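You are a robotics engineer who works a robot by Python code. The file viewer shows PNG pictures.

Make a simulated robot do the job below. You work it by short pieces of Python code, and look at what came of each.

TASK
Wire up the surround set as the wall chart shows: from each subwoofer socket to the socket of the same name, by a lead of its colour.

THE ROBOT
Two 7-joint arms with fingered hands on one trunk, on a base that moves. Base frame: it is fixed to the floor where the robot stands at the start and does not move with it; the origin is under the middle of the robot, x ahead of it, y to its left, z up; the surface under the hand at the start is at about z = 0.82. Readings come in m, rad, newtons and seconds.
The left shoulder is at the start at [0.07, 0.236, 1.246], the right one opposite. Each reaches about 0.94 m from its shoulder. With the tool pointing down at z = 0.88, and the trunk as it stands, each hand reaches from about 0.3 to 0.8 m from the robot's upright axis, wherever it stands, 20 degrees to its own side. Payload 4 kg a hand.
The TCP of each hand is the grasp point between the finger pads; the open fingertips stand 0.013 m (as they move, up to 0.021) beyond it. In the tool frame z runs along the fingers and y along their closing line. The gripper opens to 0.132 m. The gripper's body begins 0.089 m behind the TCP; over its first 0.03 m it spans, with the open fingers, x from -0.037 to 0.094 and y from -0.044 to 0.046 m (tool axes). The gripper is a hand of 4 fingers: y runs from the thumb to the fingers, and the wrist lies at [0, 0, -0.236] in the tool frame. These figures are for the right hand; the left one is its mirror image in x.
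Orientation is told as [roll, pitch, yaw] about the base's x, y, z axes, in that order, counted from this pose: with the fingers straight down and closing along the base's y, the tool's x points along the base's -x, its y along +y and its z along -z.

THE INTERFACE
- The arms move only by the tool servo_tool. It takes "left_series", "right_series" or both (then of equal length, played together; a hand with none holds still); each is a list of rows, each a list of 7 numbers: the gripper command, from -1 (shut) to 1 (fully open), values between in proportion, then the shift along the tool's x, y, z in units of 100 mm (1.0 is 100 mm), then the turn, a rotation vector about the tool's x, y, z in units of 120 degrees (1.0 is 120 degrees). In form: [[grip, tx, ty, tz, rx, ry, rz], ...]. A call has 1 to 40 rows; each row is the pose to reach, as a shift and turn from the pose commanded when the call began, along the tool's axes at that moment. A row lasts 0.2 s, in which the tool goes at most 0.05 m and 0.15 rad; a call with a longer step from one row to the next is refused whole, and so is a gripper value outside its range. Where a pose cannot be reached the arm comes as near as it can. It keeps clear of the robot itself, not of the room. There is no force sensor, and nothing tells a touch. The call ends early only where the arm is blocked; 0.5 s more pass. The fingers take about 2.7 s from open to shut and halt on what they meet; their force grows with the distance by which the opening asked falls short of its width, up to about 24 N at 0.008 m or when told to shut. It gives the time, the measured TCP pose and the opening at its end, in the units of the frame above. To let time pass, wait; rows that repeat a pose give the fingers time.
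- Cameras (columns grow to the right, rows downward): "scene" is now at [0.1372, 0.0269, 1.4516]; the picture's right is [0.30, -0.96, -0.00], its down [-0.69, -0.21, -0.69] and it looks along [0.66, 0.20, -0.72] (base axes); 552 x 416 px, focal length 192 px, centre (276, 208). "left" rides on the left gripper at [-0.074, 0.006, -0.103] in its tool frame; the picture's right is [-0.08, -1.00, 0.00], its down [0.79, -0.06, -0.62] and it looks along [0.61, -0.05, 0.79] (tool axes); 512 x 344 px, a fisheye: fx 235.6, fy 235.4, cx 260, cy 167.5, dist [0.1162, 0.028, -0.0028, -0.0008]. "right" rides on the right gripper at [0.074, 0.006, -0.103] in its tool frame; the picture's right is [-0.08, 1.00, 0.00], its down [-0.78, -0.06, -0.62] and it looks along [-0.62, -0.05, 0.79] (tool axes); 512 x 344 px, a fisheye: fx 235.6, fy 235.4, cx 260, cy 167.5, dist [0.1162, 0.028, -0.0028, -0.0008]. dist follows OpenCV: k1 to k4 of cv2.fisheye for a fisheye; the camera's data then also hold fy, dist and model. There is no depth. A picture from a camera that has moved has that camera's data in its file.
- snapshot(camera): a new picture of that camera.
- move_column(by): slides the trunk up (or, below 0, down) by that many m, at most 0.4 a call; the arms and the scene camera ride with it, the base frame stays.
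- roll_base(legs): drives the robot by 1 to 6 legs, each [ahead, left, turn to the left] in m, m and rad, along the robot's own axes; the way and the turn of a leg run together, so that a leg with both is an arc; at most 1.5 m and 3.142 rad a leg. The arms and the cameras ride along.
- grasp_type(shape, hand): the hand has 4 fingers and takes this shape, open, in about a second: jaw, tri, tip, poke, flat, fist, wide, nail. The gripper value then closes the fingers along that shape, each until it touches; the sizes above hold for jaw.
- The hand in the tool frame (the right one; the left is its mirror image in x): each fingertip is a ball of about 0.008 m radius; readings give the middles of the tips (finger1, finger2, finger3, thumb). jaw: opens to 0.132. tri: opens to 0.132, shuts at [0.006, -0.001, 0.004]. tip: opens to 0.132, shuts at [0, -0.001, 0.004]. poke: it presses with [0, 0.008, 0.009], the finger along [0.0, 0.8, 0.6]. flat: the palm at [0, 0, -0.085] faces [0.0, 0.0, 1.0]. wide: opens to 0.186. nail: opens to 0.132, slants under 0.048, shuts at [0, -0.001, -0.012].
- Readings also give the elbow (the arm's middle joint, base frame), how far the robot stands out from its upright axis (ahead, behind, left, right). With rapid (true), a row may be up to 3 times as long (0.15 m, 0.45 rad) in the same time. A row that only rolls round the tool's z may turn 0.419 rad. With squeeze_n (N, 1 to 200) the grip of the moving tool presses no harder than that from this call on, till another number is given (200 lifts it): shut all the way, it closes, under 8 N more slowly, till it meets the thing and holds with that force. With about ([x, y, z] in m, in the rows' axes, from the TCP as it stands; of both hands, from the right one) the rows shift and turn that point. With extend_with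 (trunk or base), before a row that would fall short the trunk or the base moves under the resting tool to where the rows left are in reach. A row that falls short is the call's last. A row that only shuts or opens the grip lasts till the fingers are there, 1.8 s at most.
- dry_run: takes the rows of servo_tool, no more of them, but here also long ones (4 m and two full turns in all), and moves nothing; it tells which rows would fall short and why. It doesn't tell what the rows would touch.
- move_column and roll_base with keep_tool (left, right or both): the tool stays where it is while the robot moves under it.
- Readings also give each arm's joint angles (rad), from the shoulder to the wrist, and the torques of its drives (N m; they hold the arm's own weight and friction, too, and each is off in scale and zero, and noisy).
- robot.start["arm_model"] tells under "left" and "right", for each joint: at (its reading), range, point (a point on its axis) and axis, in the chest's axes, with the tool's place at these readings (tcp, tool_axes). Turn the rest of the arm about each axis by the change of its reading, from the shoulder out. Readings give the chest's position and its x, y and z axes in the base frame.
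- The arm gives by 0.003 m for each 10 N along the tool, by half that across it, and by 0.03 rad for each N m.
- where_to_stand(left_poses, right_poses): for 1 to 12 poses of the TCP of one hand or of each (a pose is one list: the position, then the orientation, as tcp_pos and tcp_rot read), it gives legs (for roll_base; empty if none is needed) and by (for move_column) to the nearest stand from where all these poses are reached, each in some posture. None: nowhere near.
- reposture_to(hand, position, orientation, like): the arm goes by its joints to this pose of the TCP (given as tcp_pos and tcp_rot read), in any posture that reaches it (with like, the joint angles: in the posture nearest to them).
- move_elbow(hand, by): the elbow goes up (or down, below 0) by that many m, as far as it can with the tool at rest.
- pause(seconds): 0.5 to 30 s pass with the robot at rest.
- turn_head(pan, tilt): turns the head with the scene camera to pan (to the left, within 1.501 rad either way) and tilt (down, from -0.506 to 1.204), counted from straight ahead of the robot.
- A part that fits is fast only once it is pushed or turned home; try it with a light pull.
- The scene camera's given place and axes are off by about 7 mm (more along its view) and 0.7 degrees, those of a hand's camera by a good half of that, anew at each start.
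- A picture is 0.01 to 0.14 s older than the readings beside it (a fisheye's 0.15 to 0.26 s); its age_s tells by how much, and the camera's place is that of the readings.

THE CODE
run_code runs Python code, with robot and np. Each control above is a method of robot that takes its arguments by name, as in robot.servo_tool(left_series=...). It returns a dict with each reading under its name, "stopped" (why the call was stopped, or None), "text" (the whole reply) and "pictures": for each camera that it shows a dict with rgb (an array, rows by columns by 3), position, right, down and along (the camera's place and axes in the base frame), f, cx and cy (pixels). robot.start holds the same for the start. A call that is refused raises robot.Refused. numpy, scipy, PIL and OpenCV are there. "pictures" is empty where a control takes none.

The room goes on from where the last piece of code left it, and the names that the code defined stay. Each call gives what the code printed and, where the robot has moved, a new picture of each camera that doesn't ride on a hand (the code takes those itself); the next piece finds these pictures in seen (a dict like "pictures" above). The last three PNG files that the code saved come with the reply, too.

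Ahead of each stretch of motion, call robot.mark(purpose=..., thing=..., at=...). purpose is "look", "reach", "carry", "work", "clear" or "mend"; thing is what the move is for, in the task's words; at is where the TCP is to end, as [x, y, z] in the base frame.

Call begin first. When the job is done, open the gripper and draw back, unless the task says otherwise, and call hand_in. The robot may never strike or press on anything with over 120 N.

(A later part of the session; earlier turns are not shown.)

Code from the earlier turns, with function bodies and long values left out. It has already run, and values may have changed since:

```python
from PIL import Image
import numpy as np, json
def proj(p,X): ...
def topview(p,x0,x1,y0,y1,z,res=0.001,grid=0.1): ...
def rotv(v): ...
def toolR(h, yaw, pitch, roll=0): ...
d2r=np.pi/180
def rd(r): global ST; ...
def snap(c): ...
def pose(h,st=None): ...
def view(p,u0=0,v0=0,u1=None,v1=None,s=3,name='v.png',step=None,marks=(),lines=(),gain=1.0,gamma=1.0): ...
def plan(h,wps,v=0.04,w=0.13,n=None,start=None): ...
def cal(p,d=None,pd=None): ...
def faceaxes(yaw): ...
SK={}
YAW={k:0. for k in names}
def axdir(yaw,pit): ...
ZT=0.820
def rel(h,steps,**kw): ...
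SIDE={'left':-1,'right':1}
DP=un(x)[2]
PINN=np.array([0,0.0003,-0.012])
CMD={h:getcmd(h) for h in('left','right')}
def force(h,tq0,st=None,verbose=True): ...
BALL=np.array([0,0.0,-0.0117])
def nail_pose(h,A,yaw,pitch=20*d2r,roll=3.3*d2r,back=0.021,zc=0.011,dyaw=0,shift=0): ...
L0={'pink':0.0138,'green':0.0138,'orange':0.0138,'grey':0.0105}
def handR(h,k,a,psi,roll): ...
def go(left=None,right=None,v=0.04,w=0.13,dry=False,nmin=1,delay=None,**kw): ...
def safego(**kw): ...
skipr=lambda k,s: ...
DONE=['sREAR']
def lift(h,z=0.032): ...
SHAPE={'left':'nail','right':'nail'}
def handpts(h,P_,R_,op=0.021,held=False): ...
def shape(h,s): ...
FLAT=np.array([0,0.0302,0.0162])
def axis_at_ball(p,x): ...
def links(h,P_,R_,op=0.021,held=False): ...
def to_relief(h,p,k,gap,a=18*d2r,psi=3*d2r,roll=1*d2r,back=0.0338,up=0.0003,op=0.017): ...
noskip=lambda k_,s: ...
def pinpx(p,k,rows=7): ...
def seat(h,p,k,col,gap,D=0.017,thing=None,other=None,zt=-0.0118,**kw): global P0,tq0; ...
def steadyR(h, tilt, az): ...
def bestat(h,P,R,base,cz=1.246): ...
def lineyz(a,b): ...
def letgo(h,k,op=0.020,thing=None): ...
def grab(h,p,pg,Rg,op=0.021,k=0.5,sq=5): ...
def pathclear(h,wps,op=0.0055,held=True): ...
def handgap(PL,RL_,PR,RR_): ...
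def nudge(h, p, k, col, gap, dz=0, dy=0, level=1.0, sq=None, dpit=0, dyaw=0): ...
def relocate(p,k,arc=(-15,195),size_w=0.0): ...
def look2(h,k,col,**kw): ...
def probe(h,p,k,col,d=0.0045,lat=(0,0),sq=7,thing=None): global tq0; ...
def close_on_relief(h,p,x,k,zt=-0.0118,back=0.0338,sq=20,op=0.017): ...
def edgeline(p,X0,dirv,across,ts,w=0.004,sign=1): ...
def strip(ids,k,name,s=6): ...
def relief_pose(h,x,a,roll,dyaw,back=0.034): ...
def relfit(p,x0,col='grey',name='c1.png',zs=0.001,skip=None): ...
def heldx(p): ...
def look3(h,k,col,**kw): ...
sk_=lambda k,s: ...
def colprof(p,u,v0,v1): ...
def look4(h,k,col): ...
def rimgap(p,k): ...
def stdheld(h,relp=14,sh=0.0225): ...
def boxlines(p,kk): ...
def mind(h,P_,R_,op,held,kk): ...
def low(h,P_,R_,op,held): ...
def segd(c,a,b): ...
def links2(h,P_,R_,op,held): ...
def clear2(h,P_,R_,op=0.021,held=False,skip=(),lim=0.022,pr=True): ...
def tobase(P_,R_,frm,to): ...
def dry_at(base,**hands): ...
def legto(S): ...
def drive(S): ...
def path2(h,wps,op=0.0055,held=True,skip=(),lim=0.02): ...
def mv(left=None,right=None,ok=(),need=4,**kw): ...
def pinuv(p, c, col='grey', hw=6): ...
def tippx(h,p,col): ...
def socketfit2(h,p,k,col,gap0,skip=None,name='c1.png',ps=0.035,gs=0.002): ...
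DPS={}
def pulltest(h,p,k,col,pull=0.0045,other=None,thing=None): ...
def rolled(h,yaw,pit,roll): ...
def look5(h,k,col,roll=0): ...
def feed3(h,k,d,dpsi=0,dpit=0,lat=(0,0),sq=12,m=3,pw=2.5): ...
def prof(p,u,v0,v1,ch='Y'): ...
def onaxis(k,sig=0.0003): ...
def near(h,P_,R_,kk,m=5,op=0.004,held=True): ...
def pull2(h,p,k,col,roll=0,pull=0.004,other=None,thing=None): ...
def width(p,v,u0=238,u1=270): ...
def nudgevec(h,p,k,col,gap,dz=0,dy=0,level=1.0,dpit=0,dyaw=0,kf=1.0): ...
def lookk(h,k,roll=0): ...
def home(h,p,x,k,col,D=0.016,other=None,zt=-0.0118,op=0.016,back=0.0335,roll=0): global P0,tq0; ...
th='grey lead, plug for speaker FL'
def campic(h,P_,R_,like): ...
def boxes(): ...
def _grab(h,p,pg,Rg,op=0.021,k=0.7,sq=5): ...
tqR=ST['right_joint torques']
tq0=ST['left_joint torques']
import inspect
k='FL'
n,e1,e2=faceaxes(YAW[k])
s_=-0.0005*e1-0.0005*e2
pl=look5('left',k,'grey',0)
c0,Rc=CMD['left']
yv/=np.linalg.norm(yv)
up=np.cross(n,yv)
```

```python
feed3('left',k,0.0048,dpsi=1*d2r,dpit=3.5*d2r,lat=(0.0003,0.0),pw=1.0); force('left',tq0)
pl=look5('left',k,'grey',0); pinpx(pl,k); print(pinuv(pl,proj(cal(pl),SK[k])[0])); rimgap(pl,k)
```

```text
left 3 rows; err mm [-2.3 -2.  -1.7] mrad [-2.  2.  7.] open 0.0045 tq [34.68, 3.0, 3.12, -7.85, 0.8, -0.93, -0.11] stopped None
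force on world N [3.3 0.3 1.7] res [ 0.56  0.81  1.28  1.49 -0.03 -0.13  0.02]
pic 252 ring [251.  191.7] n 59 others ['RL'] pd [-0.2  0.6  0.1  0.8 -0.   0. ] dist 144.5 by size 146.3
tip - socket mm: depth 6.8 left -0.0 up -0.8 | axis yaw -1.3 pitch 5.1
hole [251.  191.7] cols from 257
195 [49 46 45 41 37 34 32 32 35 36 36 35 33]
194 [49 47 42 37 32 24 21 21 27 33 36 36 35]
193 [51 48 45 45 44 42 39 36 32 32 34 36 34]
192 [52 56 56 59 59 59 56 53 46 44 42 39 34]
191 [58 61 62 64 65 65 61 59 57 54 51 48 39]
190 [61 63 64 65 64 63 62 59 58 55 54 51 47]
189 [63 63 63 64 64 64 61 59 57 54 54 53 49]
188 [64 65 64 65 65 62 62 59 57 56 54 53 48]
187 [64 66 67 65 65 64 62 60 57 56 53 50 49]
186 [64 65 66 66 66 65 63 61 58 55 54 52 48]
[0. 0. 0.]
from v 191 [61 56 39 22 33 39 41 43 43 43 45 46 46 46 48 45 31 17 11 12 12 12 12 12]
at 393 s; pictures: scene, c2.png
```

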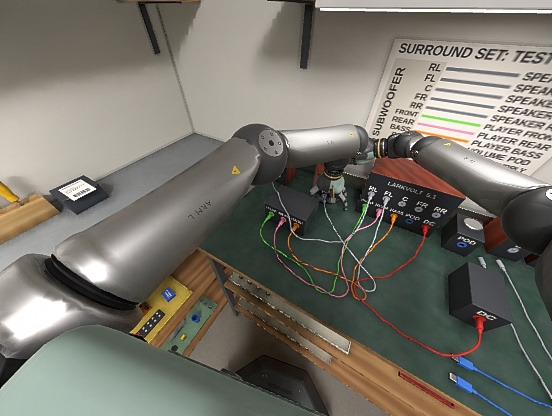

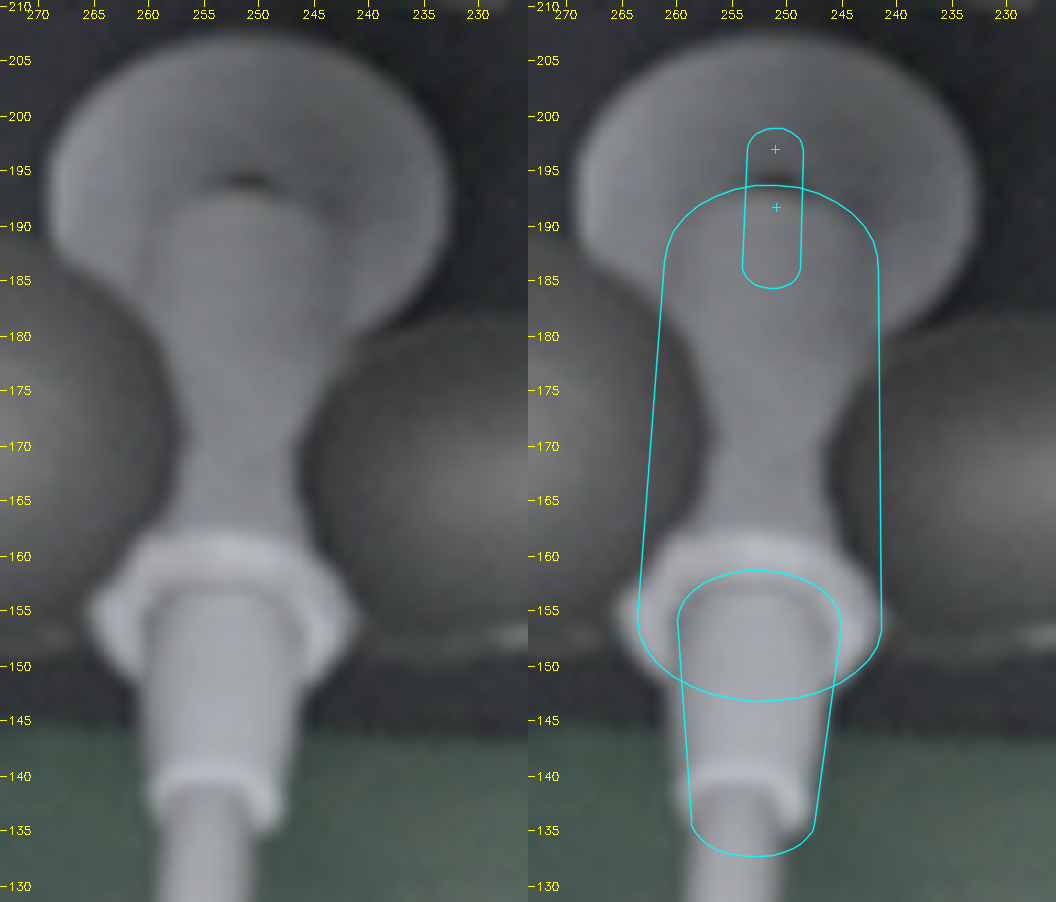

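```python
x,sc=socketfit2('left',pl,k,'grey',0.0052)
for a,ps in((10,5),(12,5),(14,5),(12,3)):
    Rn=handR('left',k,a*d2r,ps*d2r,-1*d2r)
    for gp in(0.0052,-0.002):
        Pn=SK[k]-n*(gp+0.0338)-Rn@BALL
        print(a,ps,gp,end=' '); clear2('left',Pn,Rn,0.014 if gp>0 else 0.004)
    print(dry_at.__doc__)
```

```text
socket fit: score 21 of 37, gap 5.8 mm, yaw -1.0 pitch 4.7
10 5 0.0052 clear pREAR thP 3 | FL body-25,-30,-105 12 | sBASS f3 12
10 5 -0.002 clear FL body-25,-30,-105 5 | pREAR thP 11 | sBASS f3 14
None
12 5 0.0052 clear pREAR thP 2 | sBASS f3 12 | FL body-25,-30,-105 16
12 5 -0.002 clear FL body-25,-30,-105 9 | pREAR thP 10 | sBASS f3 14
None
14 5 0.0052 clear pREAR thP 1 | sBASS f3 12 | FL body-25,-30,-105 19
14 5 -0.002 clear pREAR thP 9 | FL body-25,-30,-105 12 | sBASS f3 14
None
12 3 0.0052 clear pREAR thP 0 | sBASS f3 13 | FL body-25,-30,-105 17
12 3 -0.002 clear pREAR thP 9 | FL body-25,-30,-105 10 | sBASS f3 16
None
at 393 s; pictures: c1.png
```

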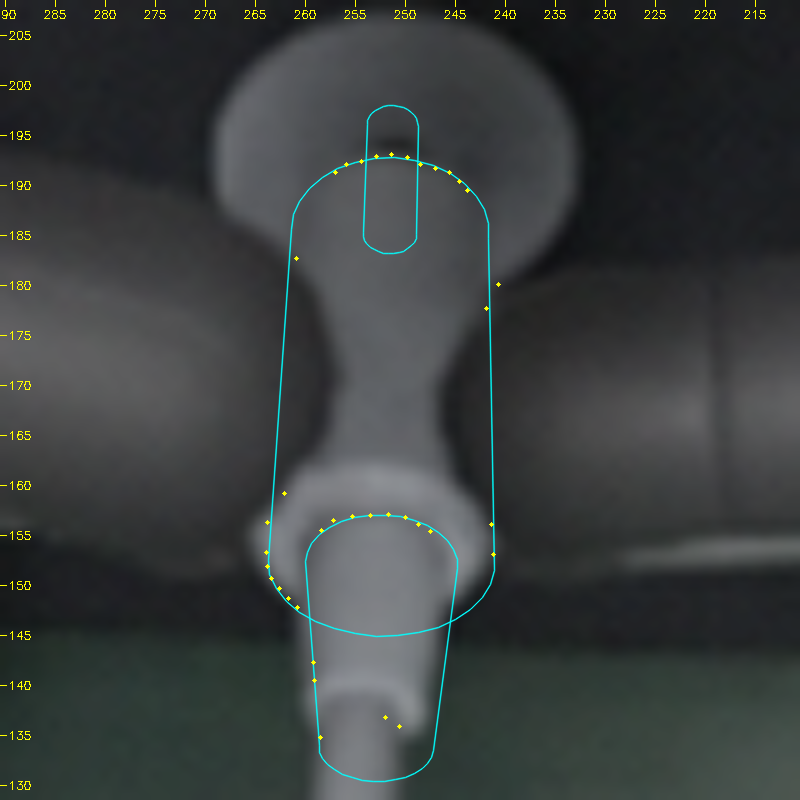

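```python
rel('left',[(-1,0.0013*n+0.0006*e2)],squeeze_n=12); F=force('left',tq0)
pl=lookk('left',k); x,sc=socketfit2('left',pl,k,'grey',0.0052); rimgap(pl,k)
```

```text
left 1 rows; err mm [-2.7 -3.1 -0.4] mrad [-3.  4.  7.] open 0.0044 tq [35.29, 2.58, 2.97, -9.75, 1.34, -1.36, -0.13] stopped None
force on world N [ 5.9 -0.3  2.6] res [-0.15  0.09  1.11  0.52 -0.04 -0.1   0.  ]
pic 253 ring [251.6 190.8] n 60 others ['RL'] pd [-0.6  0.7 -0.5  0.9  0.5 -0. ] dist 144.2 by size 145.1
socket fit: score 32 of 51, gap 5.3 mm, yaw -1.3 pitch 3.2
from v 190 [69 67 54 38 37 42 45 46 47 48 49 50 52 52 53 52 37 20 12 13 13 13 14 14]
at 394 s; pictures: scene, c1.png
```

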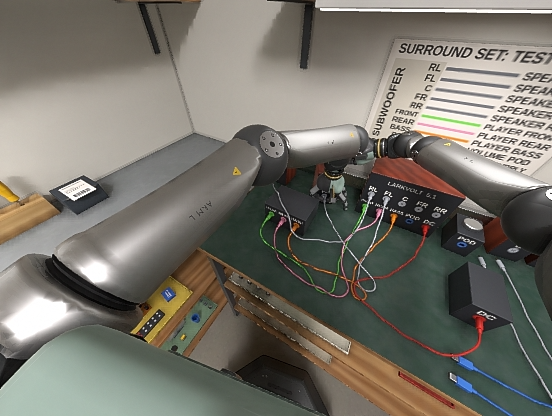

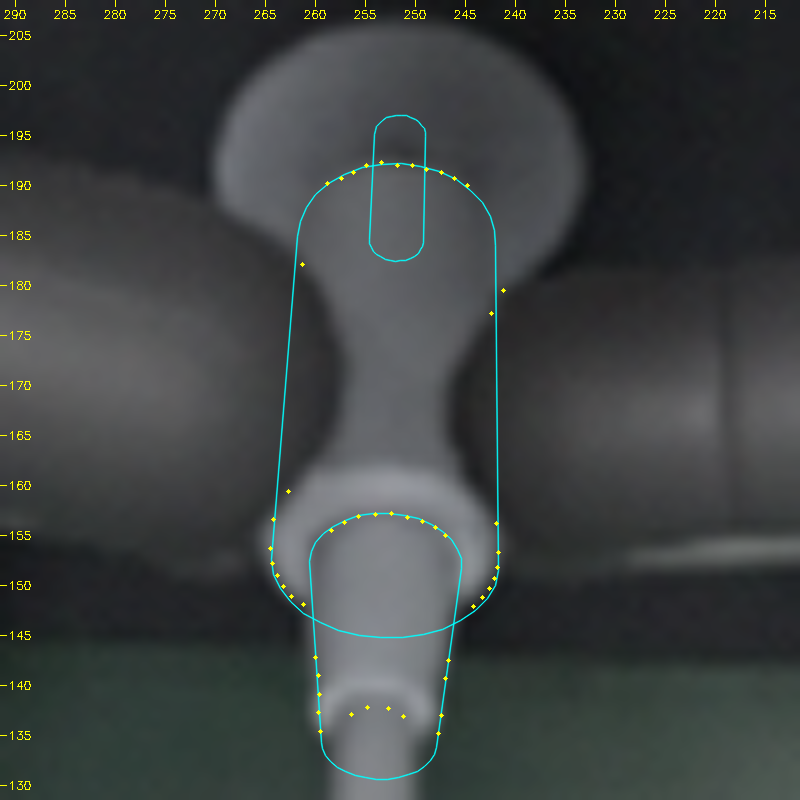

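```python
robot.mark(purpose='work',thing=th,at=[float(a) for a in SK[k]-n*0.039])
to_relief('left',pl,k,0.0052,a=10*d2r,psi=5*d2r,roll=-1*d2r,op=0.014)
pl=lookk('left',k); x,sc=socketfit2('left',pl,k,'grey',0.0052); axis_at_ball(pl,x); rimgap(pl,k); force('left',tq0)
```

```text
left 4 rows; err mm [-1.8 -0.1  0.9] mrad [-1. -1. -1.] open 0.0139 tq [31.58, 1.66, 4.52, -5.34, 0.02, 0.39, -0.03] stopped None
pic 254 ring [250.6 208.8] n 60 others ['sFRONT', 'RL'] pd [-0.3  0.8  0.2 -1.9 -0.3  2.9] dist 156.1 by size 156.7
socket fit: score 46 of 64, gap 6.3 mm, yaw -1.2 pitch 2.6
axis at ball plane [ 0.   0.1 -8.9] ball behind shoulder 34.1
from v 208 [70 70 67 58 44 46 49 51 53 56 56 57 58 58 60 56 34 15 12 13 11 11 11 11]
force on world N [-2.9 -0.4  0.6] res [ 0.07  1.36  1.8   1.67 -0.03 -0.16  0.1 ]
at 396 s; pictures: scene, c1.png
```

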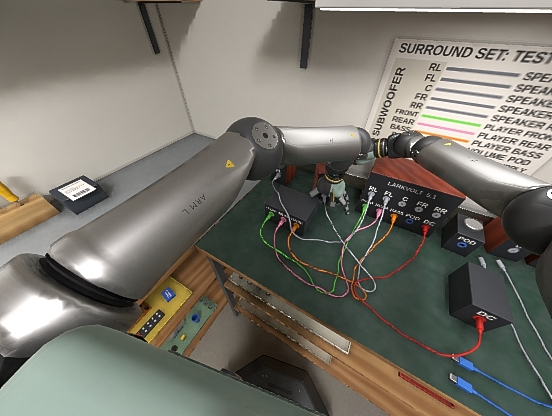

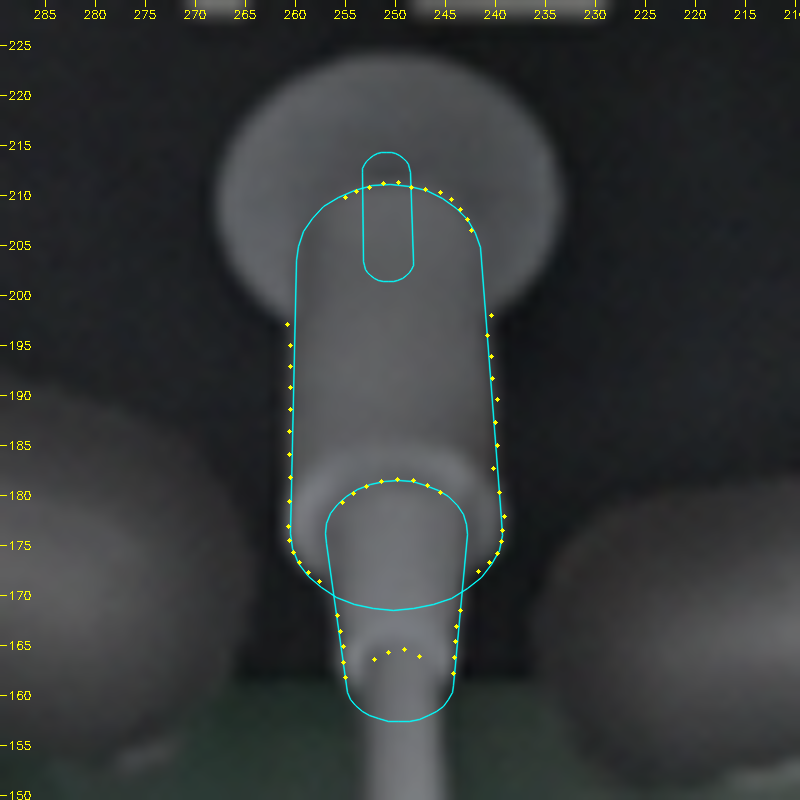

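```python
robot.mark(purpose='work',thing=th,at=[float(a) for a in SK[k]-n*0.031])
pl,ok=home('left',pl,x,k,'grey',D=0.0172,other=('right',-n*0.003),op=0.014); print(ok); force('right',tqR)
```

```text
axis at ball plane [ 0.   0.1 -8.9] ball behind shoulder 34.1
shift [ 0.6 -0.1 -2. ]
left 2 rows; err mm [-2.   0.6  0.3] mrad [ 0. -5.  3.] open 0.0013 tq [32.64, 2.01, 3.98, -7.09, 0.65, -0.61, -0.15] stopped None
pic 255 ring [250.9 212. ] n 59 others ['sFRONT', 'RL'] pd [-0.8 -0.3 -0.5 -0.5  0.5 -0.5] dist 154.8 by size 156.1
socket fit: score 25 of 37, gap 6.7 mm, yaw -1.5 pitch -0.5
axis at ball plane [  0.   -0.3 -13.6] ball behind shoulder 33.8
back to axis [ 0.2 -0.5  0.8]
left 6 rows; err mm [-8.3 -5.6 -0.6] open 0.0022 stopped None
right 6 rows; err mm [ 3.5  1.3 15.5] open 0.0001 stopped None
force on world N [22.2 -1.7  7.2] res [-1.67 -0.64 -1.54 -2.44  0.03  0.19 -0.06]
pic 256 ring [254.5 204.8] n 60 others ['sFRONT', 'RL'] pd [-1.   0.1  0.2  0.3  0.1 -0.5] dist 146.7 by size 147.8
socket fit: score 17 of 22, gap 0.3 mm, yaw 1.8 pitch 0.3
axis at ball plane [  0.   -0.4 -13.2] ball behind shoulder 31.1
from v 204 [59 56 56 54 52 50 48 46 44 41 40 41 41 43 44 44 36 20 10  9  9 10 12 13]
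travel [ 9.4  1.4 -0.2] ball from face 31.3
True
force on world N [-11.8  -2.5 -18.1] res [-0.2  -0.4  -0.7  -0.47  0.07  0.03  0.3 ]
at 399 s; pictures: scene, v.png, c1.png
```

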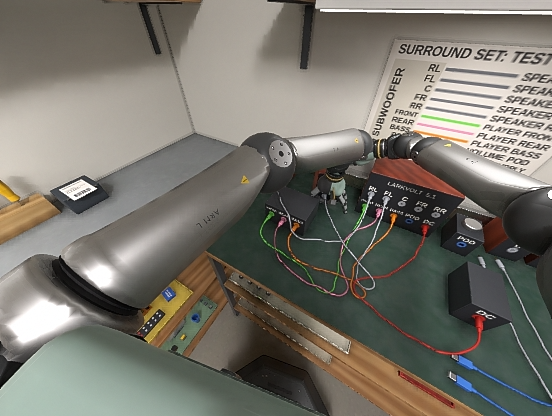

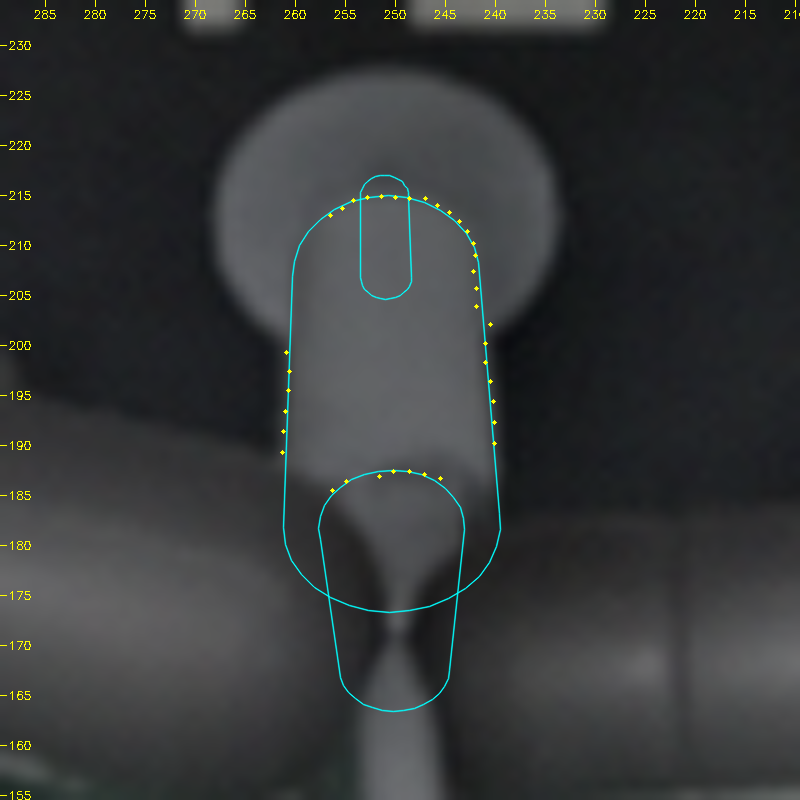

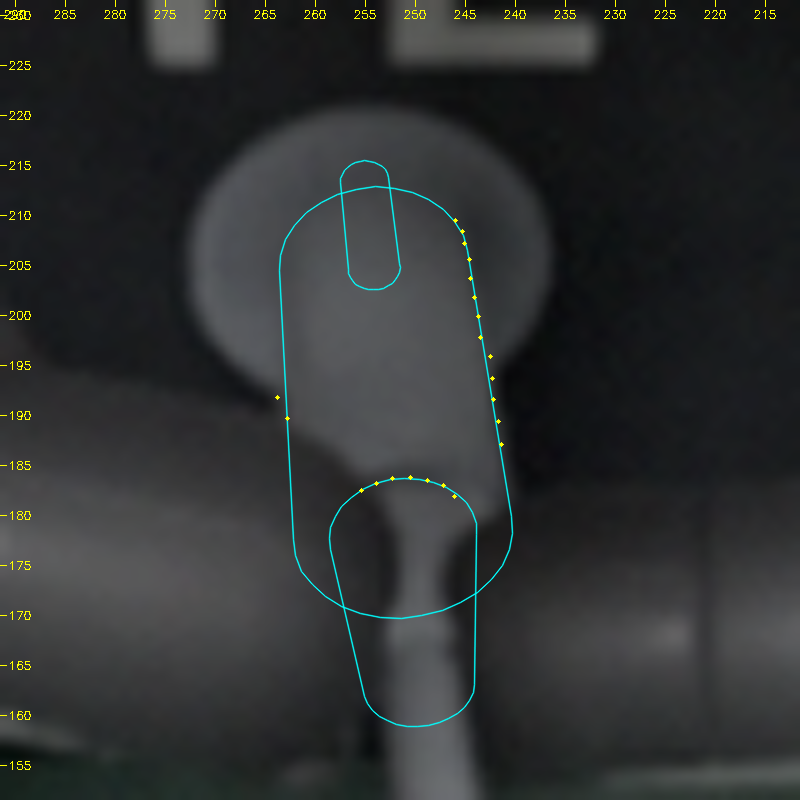

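```python
pl,ok=pull2('left',pl,k,'grey',pull=0.004,other=('right',n*0.003),thing=th); print(ok); x,sc=socketfit2('left',pl,k,'grey',0.0,skip=skipr); rimgap(pl,k)
```

```text
left 3 rows; err mm [3.5 1.4 0.8] open 0.0011 stopped None
right 3 rows; err mm [ 0.6 -0.3 15.7] open 0.0001 stopped None
force on world N [-10.4  -0.5  -1.6] res [ 1.26  0.94  0.03  1.48  0.03 -0.03  0.08]
pic 257 ring [249.8 204.5] n 59 others ['RL'] pd [-0.8  0.8 -0.8  2.1  0.6 -0.8] dist 147.8 by size 149.8
tip - socket mm: depth -0.4 left 0.7 up -5.5 | axis yaw -3.1 pitch 4.5
moved back 0.7 mm
True
socket fit: score 11 of 18, gap 0.3 mm, yaw -1.3 pitch -1.8
from v 204 [64 62 61 61 60 59 59 57 54 48 46 48 49 52 54 50 35 18 13 14 13 14 13 13]
at 400 s; pictures: scene, c2.png, c1.png
```

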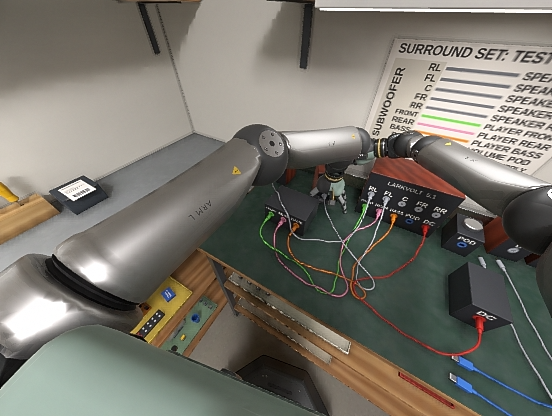

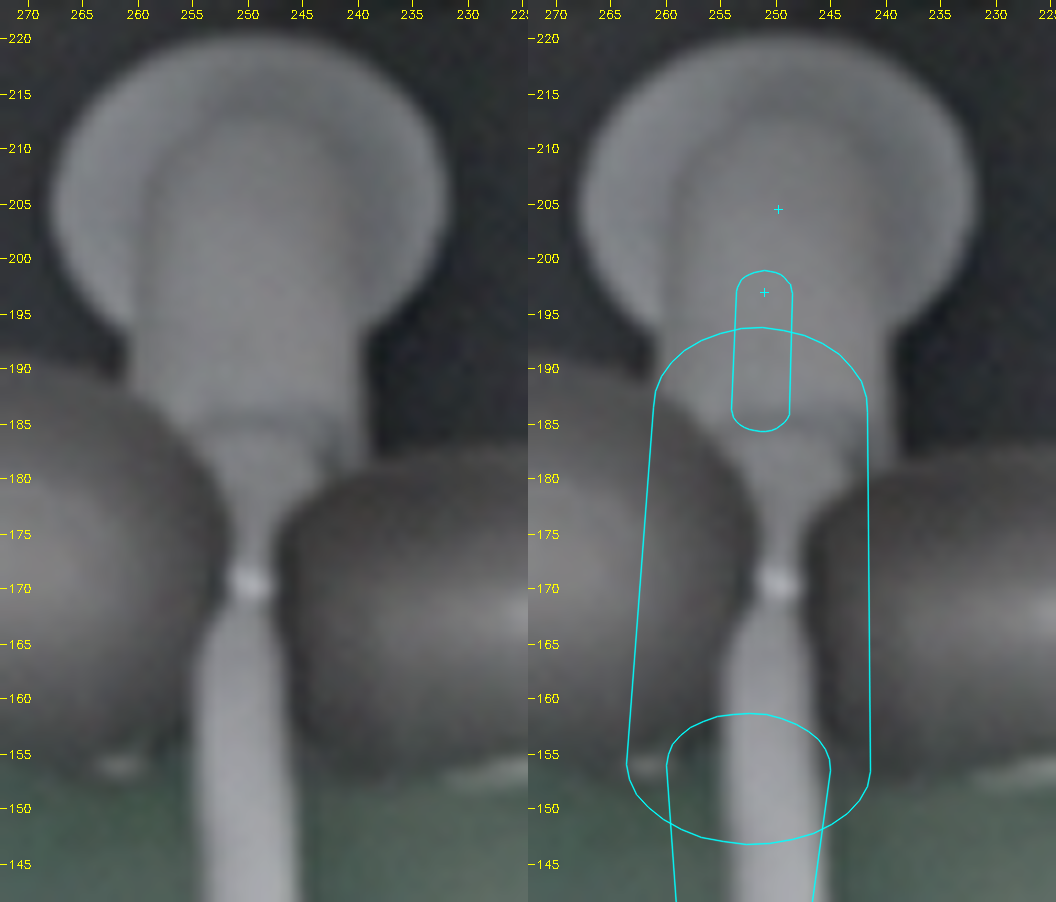

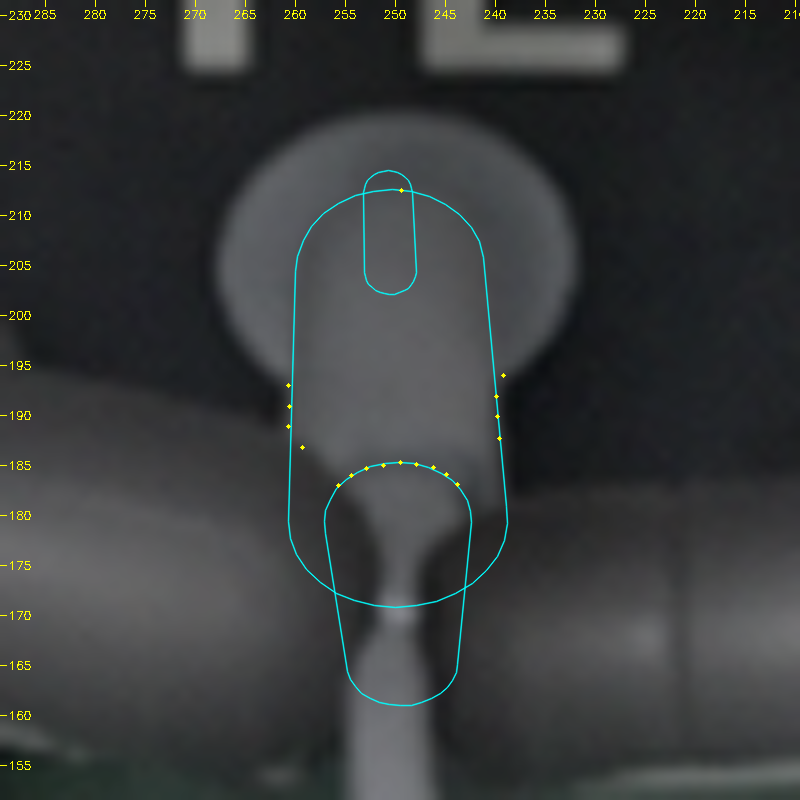

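```python
DONE.append('FL') if 'FL' not in DONE else None
print(DONE)
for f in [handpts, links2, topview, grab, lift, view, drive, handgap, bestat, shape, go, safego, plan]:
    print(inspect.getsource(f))
print(FLAT,BALL,PINN,L0,DP,DPS,ZT)
ps=snap('scene'); print(ps.keys())
im=topview(cal(ps),0.40,1.0,-0.10,0.5,ZT+0.003,0.0006,0.05); Image.fromarray(np.clip(255*(im/255.)**0.75,0,255).astype(np.uint8)).save('v.png')
```

```text
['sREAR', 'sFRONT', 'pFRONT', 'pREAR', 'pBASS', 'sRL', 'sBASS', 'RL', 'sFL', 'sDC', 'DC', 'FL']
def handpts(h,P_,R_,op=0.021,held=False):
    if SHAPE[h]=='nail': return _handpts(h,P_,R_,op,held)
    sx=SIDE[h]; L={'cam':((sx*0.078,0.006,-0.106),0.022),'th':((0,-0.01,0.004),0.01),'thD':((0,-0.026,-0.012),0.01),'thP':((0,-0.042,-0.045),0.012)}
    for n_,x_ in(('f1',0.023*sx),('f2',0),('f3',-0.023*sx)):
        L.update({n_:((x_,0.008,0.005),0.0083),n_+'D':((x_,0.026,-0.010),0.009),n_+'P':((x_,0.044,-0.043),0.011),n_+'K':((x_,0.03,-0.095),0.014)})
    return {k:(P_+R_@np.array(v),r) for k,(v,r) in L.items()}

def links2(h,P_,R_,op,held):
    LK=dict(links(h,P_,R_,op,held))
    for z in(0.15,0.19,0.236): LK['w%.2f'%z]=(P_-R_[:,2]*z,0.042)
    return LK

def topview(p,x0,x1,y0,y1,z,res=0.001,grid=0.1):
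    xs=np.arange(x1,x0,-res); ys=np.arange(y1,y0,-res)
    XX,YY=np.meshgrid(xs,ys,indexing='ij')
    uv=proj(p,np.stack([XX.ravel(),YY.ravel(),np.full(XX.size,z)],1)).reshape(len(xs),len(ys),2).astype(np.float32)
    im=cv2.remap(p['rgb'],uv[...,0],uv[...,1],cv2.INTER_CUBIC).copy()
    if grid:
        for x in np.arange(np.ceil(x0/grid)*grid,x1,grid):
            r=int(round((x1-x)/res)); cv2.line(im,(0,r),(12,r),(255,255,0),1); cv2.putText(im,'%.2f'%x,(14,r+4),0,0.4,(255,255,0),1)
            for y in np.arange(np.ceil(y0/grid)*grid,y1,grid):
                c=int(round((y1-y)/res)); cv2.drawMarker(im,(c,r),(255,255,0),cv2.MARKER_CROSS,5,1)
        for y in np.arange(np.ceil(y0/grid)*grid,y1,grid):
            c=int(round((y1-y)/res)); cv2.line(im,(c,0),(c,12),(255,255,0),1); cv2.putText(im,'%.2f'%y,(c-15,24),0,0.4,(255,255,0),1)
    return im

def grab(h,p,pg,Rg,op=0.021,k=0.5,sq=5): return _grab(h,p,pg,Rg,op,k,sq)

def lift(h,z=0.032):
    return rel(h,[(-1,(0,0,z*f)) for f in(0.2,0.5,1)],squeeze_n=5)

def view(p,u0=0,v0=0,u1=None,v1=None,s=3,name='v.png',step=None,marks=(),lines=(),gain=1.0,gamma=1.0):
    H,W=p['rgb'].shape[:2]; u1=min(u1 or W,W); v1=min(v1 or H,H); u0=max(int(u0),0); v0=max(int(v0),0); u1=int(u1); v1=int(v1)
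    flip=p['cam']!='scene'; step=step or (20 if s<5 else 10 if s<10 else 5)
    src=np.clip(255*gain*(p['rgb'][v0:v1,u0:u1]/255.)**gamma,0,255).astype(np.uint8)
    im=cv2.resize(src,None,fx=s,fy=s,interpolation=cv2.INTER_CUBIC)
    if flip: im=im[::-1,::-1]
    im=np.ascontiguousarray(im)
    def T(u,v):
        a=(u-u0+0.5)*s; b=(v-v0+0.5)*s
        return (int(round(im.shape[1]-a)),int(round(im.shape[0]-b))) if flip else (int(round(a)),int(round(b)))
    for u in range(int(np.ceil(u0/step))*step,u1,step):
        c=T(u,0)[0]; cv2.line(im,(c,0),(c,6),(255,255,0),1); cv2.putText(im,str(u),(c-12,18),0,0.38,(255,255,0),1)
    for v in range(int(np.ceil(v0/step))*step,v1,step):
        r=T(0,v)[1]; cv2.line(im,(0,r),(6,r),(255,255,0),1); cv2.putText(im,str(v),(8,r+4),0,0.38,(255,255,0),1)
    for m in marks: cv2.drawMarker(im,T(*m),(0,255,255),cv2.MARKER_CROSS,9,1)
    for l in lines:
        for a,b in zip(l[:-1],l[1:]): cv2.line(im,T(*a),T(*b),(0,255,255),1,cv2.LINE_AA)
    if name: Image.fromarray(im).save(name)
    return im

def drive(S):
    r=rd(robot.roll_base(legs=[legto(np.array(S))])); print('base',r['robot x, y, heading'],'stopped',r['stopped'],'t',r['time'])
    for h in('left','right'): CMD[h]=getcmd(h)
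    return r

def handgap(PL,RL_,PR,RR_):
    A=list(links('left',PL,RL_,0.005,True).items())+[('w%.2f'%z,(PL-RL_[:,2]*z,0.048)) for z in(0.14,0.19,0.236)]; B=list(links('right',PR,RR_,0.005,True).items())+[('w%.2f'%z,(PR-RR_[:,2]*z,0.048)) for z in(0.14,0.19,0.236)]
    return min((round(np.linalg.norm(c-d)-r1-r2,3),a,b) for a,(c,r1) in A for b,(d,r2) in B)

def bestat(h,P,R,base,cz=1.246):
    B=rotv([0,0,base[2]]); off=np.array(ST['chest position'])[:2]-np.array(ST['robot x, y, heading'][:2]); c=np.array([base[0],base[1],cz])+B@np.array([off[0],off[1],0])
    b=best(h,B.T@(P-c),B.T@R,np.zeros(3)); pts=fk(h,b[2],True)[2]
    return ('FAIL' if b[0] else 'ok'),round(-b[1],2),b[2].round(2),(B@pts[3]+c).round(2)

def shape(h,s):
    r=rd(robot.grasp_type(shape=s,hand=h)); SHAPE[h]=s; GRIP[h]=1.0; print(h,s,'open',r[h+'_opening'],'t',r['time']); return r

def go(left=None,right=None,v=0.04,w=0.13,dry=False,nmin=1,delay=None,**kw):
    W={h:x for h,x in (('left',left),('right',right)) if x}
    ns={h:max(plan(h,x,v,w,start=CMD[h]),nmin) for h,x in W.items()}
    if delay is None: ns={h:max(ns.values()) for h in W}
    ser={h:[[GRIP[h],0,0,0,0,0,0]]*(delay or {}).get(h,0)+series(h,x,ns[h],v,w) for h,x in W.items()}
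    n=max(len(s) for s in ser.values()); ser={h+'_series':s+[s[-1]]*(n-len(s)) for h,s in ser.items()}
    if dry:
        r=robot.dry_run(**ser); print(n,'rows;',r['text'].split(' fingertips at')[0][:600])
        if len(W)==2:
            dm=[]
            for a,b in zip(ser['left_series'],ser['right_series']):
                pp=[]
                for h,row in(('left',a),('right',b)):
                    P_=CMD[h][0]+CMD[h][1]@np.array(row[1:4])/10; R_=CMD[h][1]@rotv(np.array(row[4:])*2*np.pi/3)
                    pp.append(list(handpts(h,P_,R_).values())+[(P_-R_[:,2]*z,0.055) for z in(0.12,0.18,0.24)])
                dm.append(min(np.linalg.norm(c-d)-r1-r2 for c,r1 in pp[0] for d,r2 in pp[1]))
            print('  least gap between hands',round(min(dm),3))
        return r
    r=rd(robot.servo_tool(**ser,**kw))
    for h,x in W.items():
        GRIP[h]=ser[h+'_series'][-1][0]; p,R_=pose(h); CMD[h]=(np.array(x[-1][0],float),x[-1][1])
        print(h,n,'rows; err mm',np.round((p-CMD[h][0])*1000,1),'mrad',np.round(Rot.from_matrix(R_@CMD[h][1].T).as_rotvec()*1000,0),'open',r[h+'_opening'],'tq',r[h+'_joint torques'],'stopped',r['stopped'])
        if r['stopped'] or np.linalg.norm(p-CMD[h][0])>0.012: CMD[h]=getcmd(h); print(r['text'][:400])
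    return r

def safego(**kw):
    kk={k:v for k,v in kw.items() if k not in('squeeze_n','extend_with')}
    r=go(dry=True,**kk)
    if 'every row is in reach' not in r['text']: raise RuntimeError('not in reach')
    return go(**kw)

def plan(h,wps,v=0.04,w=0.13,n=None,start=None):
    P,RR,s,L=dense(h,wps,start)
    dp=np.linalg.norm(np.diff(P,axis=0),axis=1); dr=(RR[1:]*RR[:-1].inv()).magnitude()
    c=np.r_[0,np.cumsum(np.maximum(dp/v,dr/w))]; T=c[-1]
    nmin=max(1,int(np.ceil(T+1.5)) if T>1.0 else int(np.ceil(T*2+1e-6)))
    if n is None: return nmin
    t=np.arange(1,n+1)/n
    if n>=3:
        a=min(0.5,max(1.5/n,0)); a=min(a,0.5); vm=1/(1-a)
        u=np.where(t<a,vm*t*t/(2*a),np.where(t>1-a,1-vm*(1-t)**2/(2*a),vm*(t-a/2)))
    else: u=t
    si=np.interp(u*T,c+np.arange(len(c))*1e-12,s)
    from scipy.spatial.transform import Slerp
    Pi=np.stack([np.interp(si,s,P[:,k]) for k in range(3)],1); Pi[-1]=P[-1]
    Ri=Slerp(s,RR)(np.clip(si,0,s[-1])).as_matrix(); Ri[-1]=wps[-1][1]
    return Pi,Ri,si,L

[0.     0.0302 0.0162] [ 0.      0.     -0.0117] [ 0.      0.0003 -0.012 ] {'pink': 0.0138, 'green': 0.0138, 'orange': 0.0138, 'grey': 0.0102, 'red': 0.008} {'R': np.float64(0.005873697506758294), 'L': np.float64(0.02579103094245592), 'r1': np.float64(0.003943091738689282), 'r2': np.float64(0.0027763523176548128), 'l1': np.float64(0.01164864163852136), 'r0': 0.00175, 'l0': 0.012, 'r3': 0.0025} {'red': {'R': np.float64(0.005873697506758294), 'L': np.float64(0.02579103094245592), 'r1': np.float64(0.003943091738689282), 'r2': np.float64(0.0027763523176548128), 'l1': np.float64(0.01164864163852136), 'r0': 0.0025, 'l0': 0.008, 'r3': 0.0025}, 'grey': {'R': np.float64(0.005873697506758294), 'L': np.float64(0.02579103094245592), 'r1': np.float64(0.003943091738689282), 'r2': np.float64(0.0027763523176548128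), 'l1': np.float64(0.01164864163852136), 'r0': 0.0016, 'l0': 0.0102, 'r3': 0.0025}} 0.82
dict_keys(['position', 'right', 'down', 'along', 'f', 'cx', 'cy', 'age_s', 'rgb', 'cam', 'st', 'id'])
at 400 s; pictures: v.png
```

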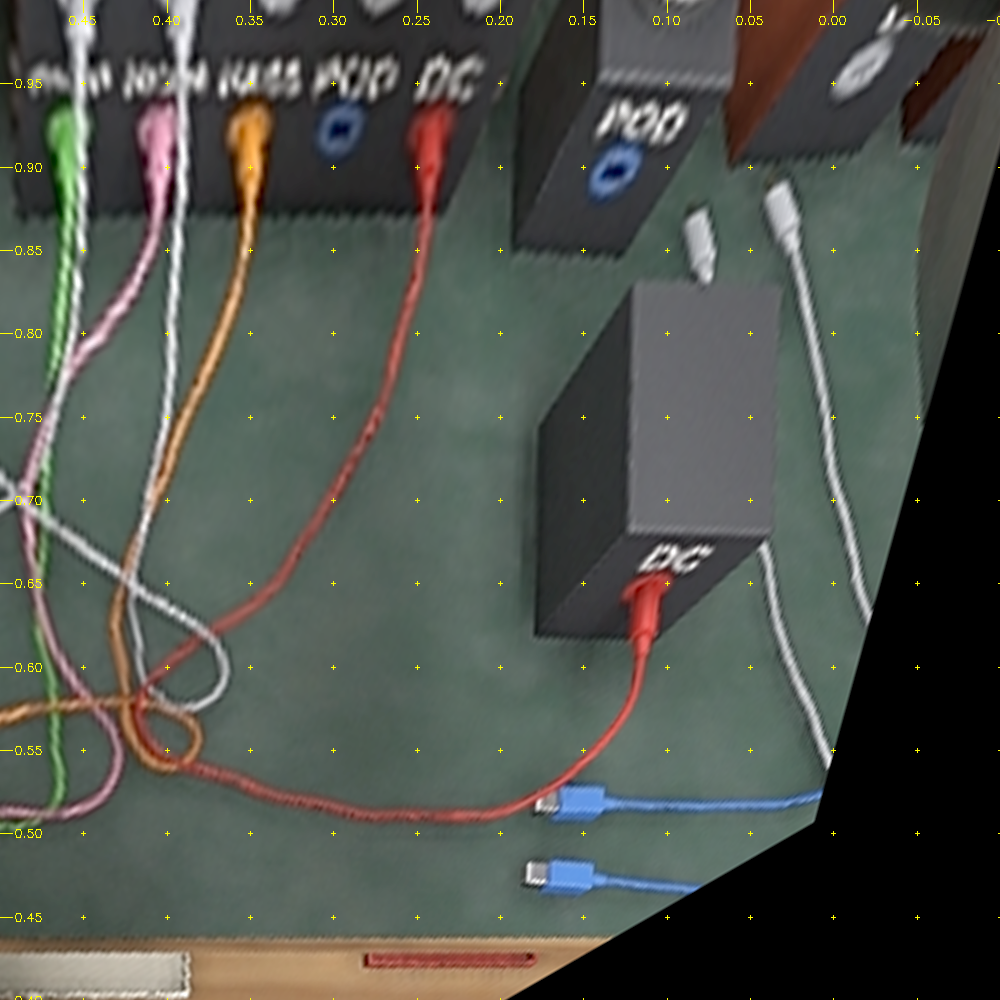

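```python
for nm,(c,r) in links('left',np.zeros(3),np.eye(3),0.017,True).items(): print(nm,(c*1000).round(0),round(r*1000))
for h in('left','right'):
  for kk in('sPOD','POD'):
    for a in(10,15,20):
      for ps in(0,):
        Rn=handR(h,kk,a*d2r,ps*d2r,3*d2r)
        for gp,op_ in((0.012,0.027),(0.0,0.004)):
            Pn=SK[kk]-axdir(YAW[kk],0)*(gp+0.022+(0.01 if gp==0 else 0))-Rn@BALL
            sv=SHAPE[h]; SHAPE[h]='nail'; print(h,kk,a,gp,end=' '); clear2(h,Pn,Rn,op_); SHAPE[h]=sv
```

```text
th [  0. -19. -13.] 10
thD [  0. -37. -21.] 10
thP [  0. -52. -48.] 12
f2 [  0.  16. -11.] 8
f2D [  0.  36. -19.] 9
f2P [  0.  56. -46.] 10
f1 [-23.  90.  -4.] 8
f1D [-23.  79. -18.] 9
f3 [23. 90. -4.] 8
f3D [ 23.  79. -18.] 9
f3P [ 23.  54. -50.] 10
f3K [ 23.  30. -95.] 14
cam [ -78.    6. -106.] 22
f1P [-23.  54. -50.] 10
f1K [-23.  30. -95.] 12
f2K [  0.  30. -95.] 12
thK [  0. -32. -98.] 13
thDP3 [  0. -42. -30.] 10
thDP6 [  0. -47. -39.] 10
thPK3 [  0. -46. -64.] 12
thPK6 [  0. -39. -82.] 12
f1DP3 [-23.  71. -29.] 9
f1DP6 [-23.  62. -39.] 9
f1PK3 [-23.  46. -65.] 10
f1PK6 [-23.  38. -80.] 10
f2DP3 [  0.  42. -28.] 9
f2DP6 [  0.  49. -37.] 9
f2PK3 [  0.  47. -62.] 10
f2PK6 [  0.  38. -79.] 10
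f3DP3 [ 23.  71. -29.] 9
f3DP6 [ 23.  62. -39.] 9
f3PK3 [ 23.  46. -65.] 10
f3PK6 [ 23.  38. -80.] 10
body25,-30,-105 [ -25.  -30. -105.] 16
body25,-30,-140 [ -25.  -30. -140.] 16
body25,30,-105 [ -25.   30. -105.] 16
body25,30,-140 [ -25.   30. -140.] 16
body-25,-30,-105 [  25.  -30. -105.] 16
body-25,-30,-140 [  25.  -30. -140.] 16
body-25,30,-105 [  25.   30. -105.] 16
body-25,30,-140 [  25.   30. -140.] 16
left sPOD 10 0.012 clear plug sBASS thD -2 | plug sDC f2D 2 | POD f3 7 | sBASS f3DP3 7
left sPOD 10 0.0 clear sBASS f3DP3 5 | POD f3 8 | plug sBASS thD 8 | plug sDC f2D 11
left sPOD 15 0.012 clear plug sBASS thD -3 | plug sDC f2D 2 | POD f3 8 | sBASS f3D 9
left sPOD 15 0.0 clear sBASS f3D 7 | POD f3 8 | plug sBASS thD 8 | plug sDC f2D 11
left sPOD 20 0.012 clear plug sBASS thD -3 | plug sDC f2D 1 | POD f3 8 | sBASS f3D 10
left sPOD 20 0.0 clear POD f3 8 | plug sBASS thDP3 8 | sBASS f3D 8 | plug sDC f2D 11
left POD 10 0.012 clear POD f3PK3 17 | DC cam 18
left POD 10 0.0 clear POD f3PK3 15 | DC cam 18
left POD 15 0.012 clear DC cam 9 | POD f3PK3 21
left POD 15 0.0 clear DC cam 9 | POD f3PK3 20
left POD 20 0.012 clear DC cam 0
left POD 20 0.0 clear DC cam 0
right sPOD 10 0.012 clear plug sREAR f3 -5 | plug sDC thD -2 | plug sBASS f2D 2 | sBASS f3 4 | plug sFL f3DP3 22
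right sPOD 10 0.0 clear plug sREAR f1 -6 | sBASS f3 2 | plug sDC thD 8 | plug sBASS f2D 11 | plug sFL f3DP3 22
right sPOD 15 0.012 clear plug sREAR f1 -5 | plug sDC thD -3 | plug sBASS f2D 2 | sBASS f3 4 | plug sFL f3DP3 21
right sPOD 15 0.0 clear plug sREAR f1 -6 | sBASS f3 2 | plug sDC thD 8 | plug sBASS f2D 11 | plug sFL f3DP3 21
right sPOD 20 0.012 clear plug sREAR f1 -5 | plug sDC thD -3 | plug sBASS f2D 2 | sBASS f3 5 | plug sFL f3DP3 20
right sPOD 20 0.0 clear plug sREAR f1 -6 | sBASS f3 3 | plug sDC thDP3 8 | plug sBASS f2D 11 | plug sFL f3DP3 20
right POD 10 0.012 clear plug sDC f3 -2 | POD f3PK3 17 | DC cam 18
right POD 10 0.0 clear plug sDC f3 -3 | POD f3PK3 15 | DC cam 18 | sBASS f3 20
right POD 15 0.012 clear plug sDC f3 0 | DC cam 9 | POD f3PK3 21
right POD 15 0.0 clear plug sDC f3 -1 | DC cam 9 | POD f3PK3 20 | sBASS f3 21
right POD 20 0.012 clear DC cam 0 | plug sDC f3 2
right POD 20 0.0 clear DC cam 0 | plug sDC f3 1 | sBASS f3 21
at 400 s; pictures: none, as the robot has not moved
```

```python
print(ST['chest position'],ST['robot x, y, heading'],ST['left_joint angles'],ST['right_joint angles'])
print([ (j['range']) for j in robot.start['arm_model']['left']['joints']] if 'joints' in robot.start['arm_model']['left'] else robot.start['arm_model']['left'])
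PR_,RR_=pose('right'); print({a:(RR_.T@(np.array(b)-PR_)*1000).round(1) for a,b in ST['right_fingertips'].items()} if isinstance(ST['right_fingertips'],dict) else ST['right_fingertips'])
def Rsq(yaw=0): return toolR('right',np.pi/2+yaw,0,0)
T={'p1':('left',)+nail_pose('left',(0.517,0.075,0.824),90*d2r,13*d2r,3.5*d2r,0.016),
   'p2':('left',)+nail_pose('left',(0.472,0.168,0.824),88*d2r,13*d2r,3.5*d2r,0.016),
   'sPOD':('left',SK['sPOD']-np.array([0.022,0,0.012]),handR('left','sPOD',10*d2r,0,3*d2r)),
   'POD':('left',SK['POD']-np.array([0.022,0,0.012]),handR('left','POD',10*d2r,0,3*d2r)),
   'sq':('right',np.array([0.869,0.171,0.868]),Rsq())}
for base in([0.135,0.15,0],[0.135,0.2,0],[0.135,0.2,0.15],[0.135,0.25,0.1],[0.135,0.1,0.1],[0.135,0.15,0.25]):
    print(base)
    for nm,(h,P_,R_) in T.items(): print('   ',nm,bestat(h,P_,R_,base,1.166))
```

```text
[0.1308, 0.4508, 1.1646] [0.1285, 0.4528, 0.234] [1.751, -0.236, -2.251, 0.67, -1.134, 0.497, 1.108] [1.639, 0.281, -1.97, 0.716, -0.089, 0.892, -1.599]
{'at': [-0.34121, 2.55464, 0.40561, 1.62909, -1.33169, 0.88907, -2.58134], 'range': [[-1.15192, 2.96706], [-0.40143, 2.56563], [-2.56563, 2.56563], [0.03491, 2.51327], [-1.46608, 1.46608], [-2.00713, 2.00713], [-3.00197, 3.00197]], 'point': [[0.0658, 0.1611, 0.0007], [0.0658, 0.2343, 0.0007], [0.0946, 0.292, 0.0826], [0.1911, 0.4162, 0.2707], [0.4597, 0.332, 0.2547], [0.4924, 0.3837, 0.2055], [0.4927, 0.3838, 0.1505]], 'axis': [[0.0, -1.0, -0.0009], [0.9435, 0.0003, -0.3314], [-0.2759, -0.5531, -0.7861], [0.2036, 0.7656, -0.6102], [-0.3302, -0.533, -0.779], [-0.8473, 0.5311, -0.0043], [-0.0057, -0.001, 1.0]], 'slides': [False, False, False, False, False, False, False], 'tcp': [0.4937, 0.3839, -0.0308], 'tool_axes': [[-1.0, -0.0002, -0.0057], [-0.0002, 1.0, 0.001], [0.0057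, 0.001, -1.0]]}
[[0.0231, 0.0093, 0.014], [-0.0004, 0.0248, 0.0159], [-0.0233, 0.0094, 0.0145], [0.0003, 0.0179, 0.003]]
[0.135, 0.15, 0]
    p1 ('FAIL', np.float64(0.0), array([-1.15,  2.57,  1.15,  2.34, -0.98,  0.05, -2.98]), array([0.49, 0.55, 1.28]))
    p2 ('FAIL', np.float64(0.0), array([-1.15,  2.57,  1.13,  2.44, -1.08,  0.03, -2.94]), array([0.49, 0.55, 1.28]))
    sPOD ('ok', np.float64(0.32), array([ 1.74,  0.28, -2.02,  0.99, -1.15,  0.27,  0.78]), array([0.54, 0.45, 1.21]))
    POD ('ok', np.float64(0.32), array([ 1.73, -0.01, -2.02,  0.91, -1.15,  0.3 ,  0.95]), array([0.55, 0.35, 1.21]))
    sq ('FAIL', np.float64(0.0), array([ 1.73, -0.33, -2.57,  0.46, -0.96,  0.94, -0.49]), array([0.53, 0.04, 1.19]))
[0.135, 0.2, 0]
    p1 ('FAIL', np.float64(0.0), array([ 0.38, -0.27, -0.98,  1.59,  0.01, -2.01,  0.99]), array([0.34, 0.32, 0.87]))
    p2 ('FAIL', np.float64(0.0), array([-1.15,  2.57,  1.15,  2.42, -1.03,  0.04, -2.94]), array([0.49, 0.6 , 1.28]))
    sPOD ('ok', np.float64(0.32), array([ 1.73,  0.17, -2.03,  0.94, -1.15,  0.29,  0.84]), array([0.55, 0.46, 1.21]))
    POD ('ok', np.float64(0.23), array([ 1.71, -0.17, -2.06,  0.73, -1.16,  0.37,  0.95]), array([0.54, 0.35, 1.2 ]))
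    sq ('FAIL', np.float64(0.0), array([ 1.73, -0.27, -2.57,  0.47, -1.01,  0.95, -0.58]), array([0.53, 0.07, 1.19]))
[0.135, 0.2, 0.15]
    p1 ('FAIL', np.float64(0.0), array([ 0.42, -0.4 , -1.07,  1.44,  0.02, -2.01,  0.93]), array([0.33, 0.3 , 0.89]))
    p2 ('FAIL', np.float64(0.0), array([ 0.23, -0.03, -1.08,  1.97,  0.  , -2.01,  0.87]), array([0.27, 0.42, 0.83]))
    sPOD ('ok', np.float64(0.24), array([ 1.69, -0.16, -2.14,  0.57, -1.13,  0.48,  0.73]), array([0.51, 0.41, 1.19]))
    POD ('FAIL', np.float64(0.0), array([ 1.26, -0.4 , -0.31,  0.37, -1.01, -1.36, -0.26]), array([0.5 , 0.34, 1.1 ]))
    sq ('FAIL', np.float64(0.04), array([ 1.74, -0.1 , -2.53,  0.53, -1.12,  0.91, -0.65]), array([0.57, 0.08, 1.2 ]))
[0.135, 0.25, 0.1]
    p1 ('FAIL', np.float64(0.0), array([ 0.46, -0.4 , -1.14,  1.44,  0.18, -2.01,  0.89]), array([0.34, 0.34, 0.9 ]))
    p2 ('FAIL', np.float64(0.0), array([-1.15,  2.57,  1.19,  2.44, -0.94,  0.03, -3.  ]), array([0.45, 0.68, 1.28]))
    sPOD ('ok', np.float64(0.22), array([ 1.69, -0.18, -2.13,  0.59, -1.14,  0.47,  0.81]), array([0.52, 0.43, 1.19]))
    POD ('FAIL', np.float64(0.0), array([ 1.26, -0.4 , -0.36,  0.39, -1.05, -1.31, -0.15]), array([0.5 , 0.37, 1.1 ]))
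    sq ('FAIL', np.float64(0.05), array([ 1.74, -0.08, -2.52,  0.53, -1.13,  0.9 , -0.73]), array([0.56, 0.1 , 1.2 ]))
[0.135, 0.1, 0.1]
    p1 ('FAIL', np.float64(0.0), array([ 0.28, -0.06, -0.96,  1.89,  0.  , -2.01,  0.84]), array([0.3 , 0.3 , 0.84]))
    p2 ('FAIL', np.float64(0.0), array([-1.15,  2.57,  1.13,  2.46, -1.11,  0.  , -3.  ]), array([0.45, 0.53, 1.28]))
    sPOD ('ok', np.float64(0.31), array([ 1.71,  0.17, -2.03,  0.81, -1.15,  0.35,  0.63]), array([0.52, 0.4 , 1.2 ]))
    POD ('ok', np.float64(0.32), array([ 1.72, -0.07, -2.03,  0.83, -1.15,  0.34,  0.83]), array([0.53, 0.32, 1.21]))
    sq ('FAIL', np.float64(0.0), array([ 1.72, -0.3 , -2.57,  0.46, -0.98,  0.94, -0.43]), array([0.54, 0.02, 1.19]))
[0.135, 0.15, 0.25]
    p1 ('FAIL', np.float64(0.0), array([ 0.38, -0.33, -1.1 ,  1.56,  0.01, -2.01,  0.85]), array([0.31, 0.29, 0.88]))
    p2 ('FAIL', np.float64(0.0), array([ 0.22,  0.03, -1.07,  2.04,  0.  , -2.01,  0.77]), array([0.24, 0.4 , 0.83]))
    sPOD ('FAIL', np.float64(0.14), array([ 1.69, -0.26, -2.38,  0.49, -0.97,  0.71,  0.78]), array([0.49, 0.37, 1.18]))
    POD ('FAIL', np.float64(0.0), array([-1.15,  2.57,  1.05,  1.9 , -0.62,  0.05,  1.05]), array([0.38, 0.62, 1.28]))
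    sq ('FAIL', np.float64(0.13), array([ 1.75, -0.03, -2.43,  0.56, -1.19,  0.82, -0.64]), array([0.59, 0.05, 1.2 ]))
at 400 s; pictures: none, as the robot has not moved
```

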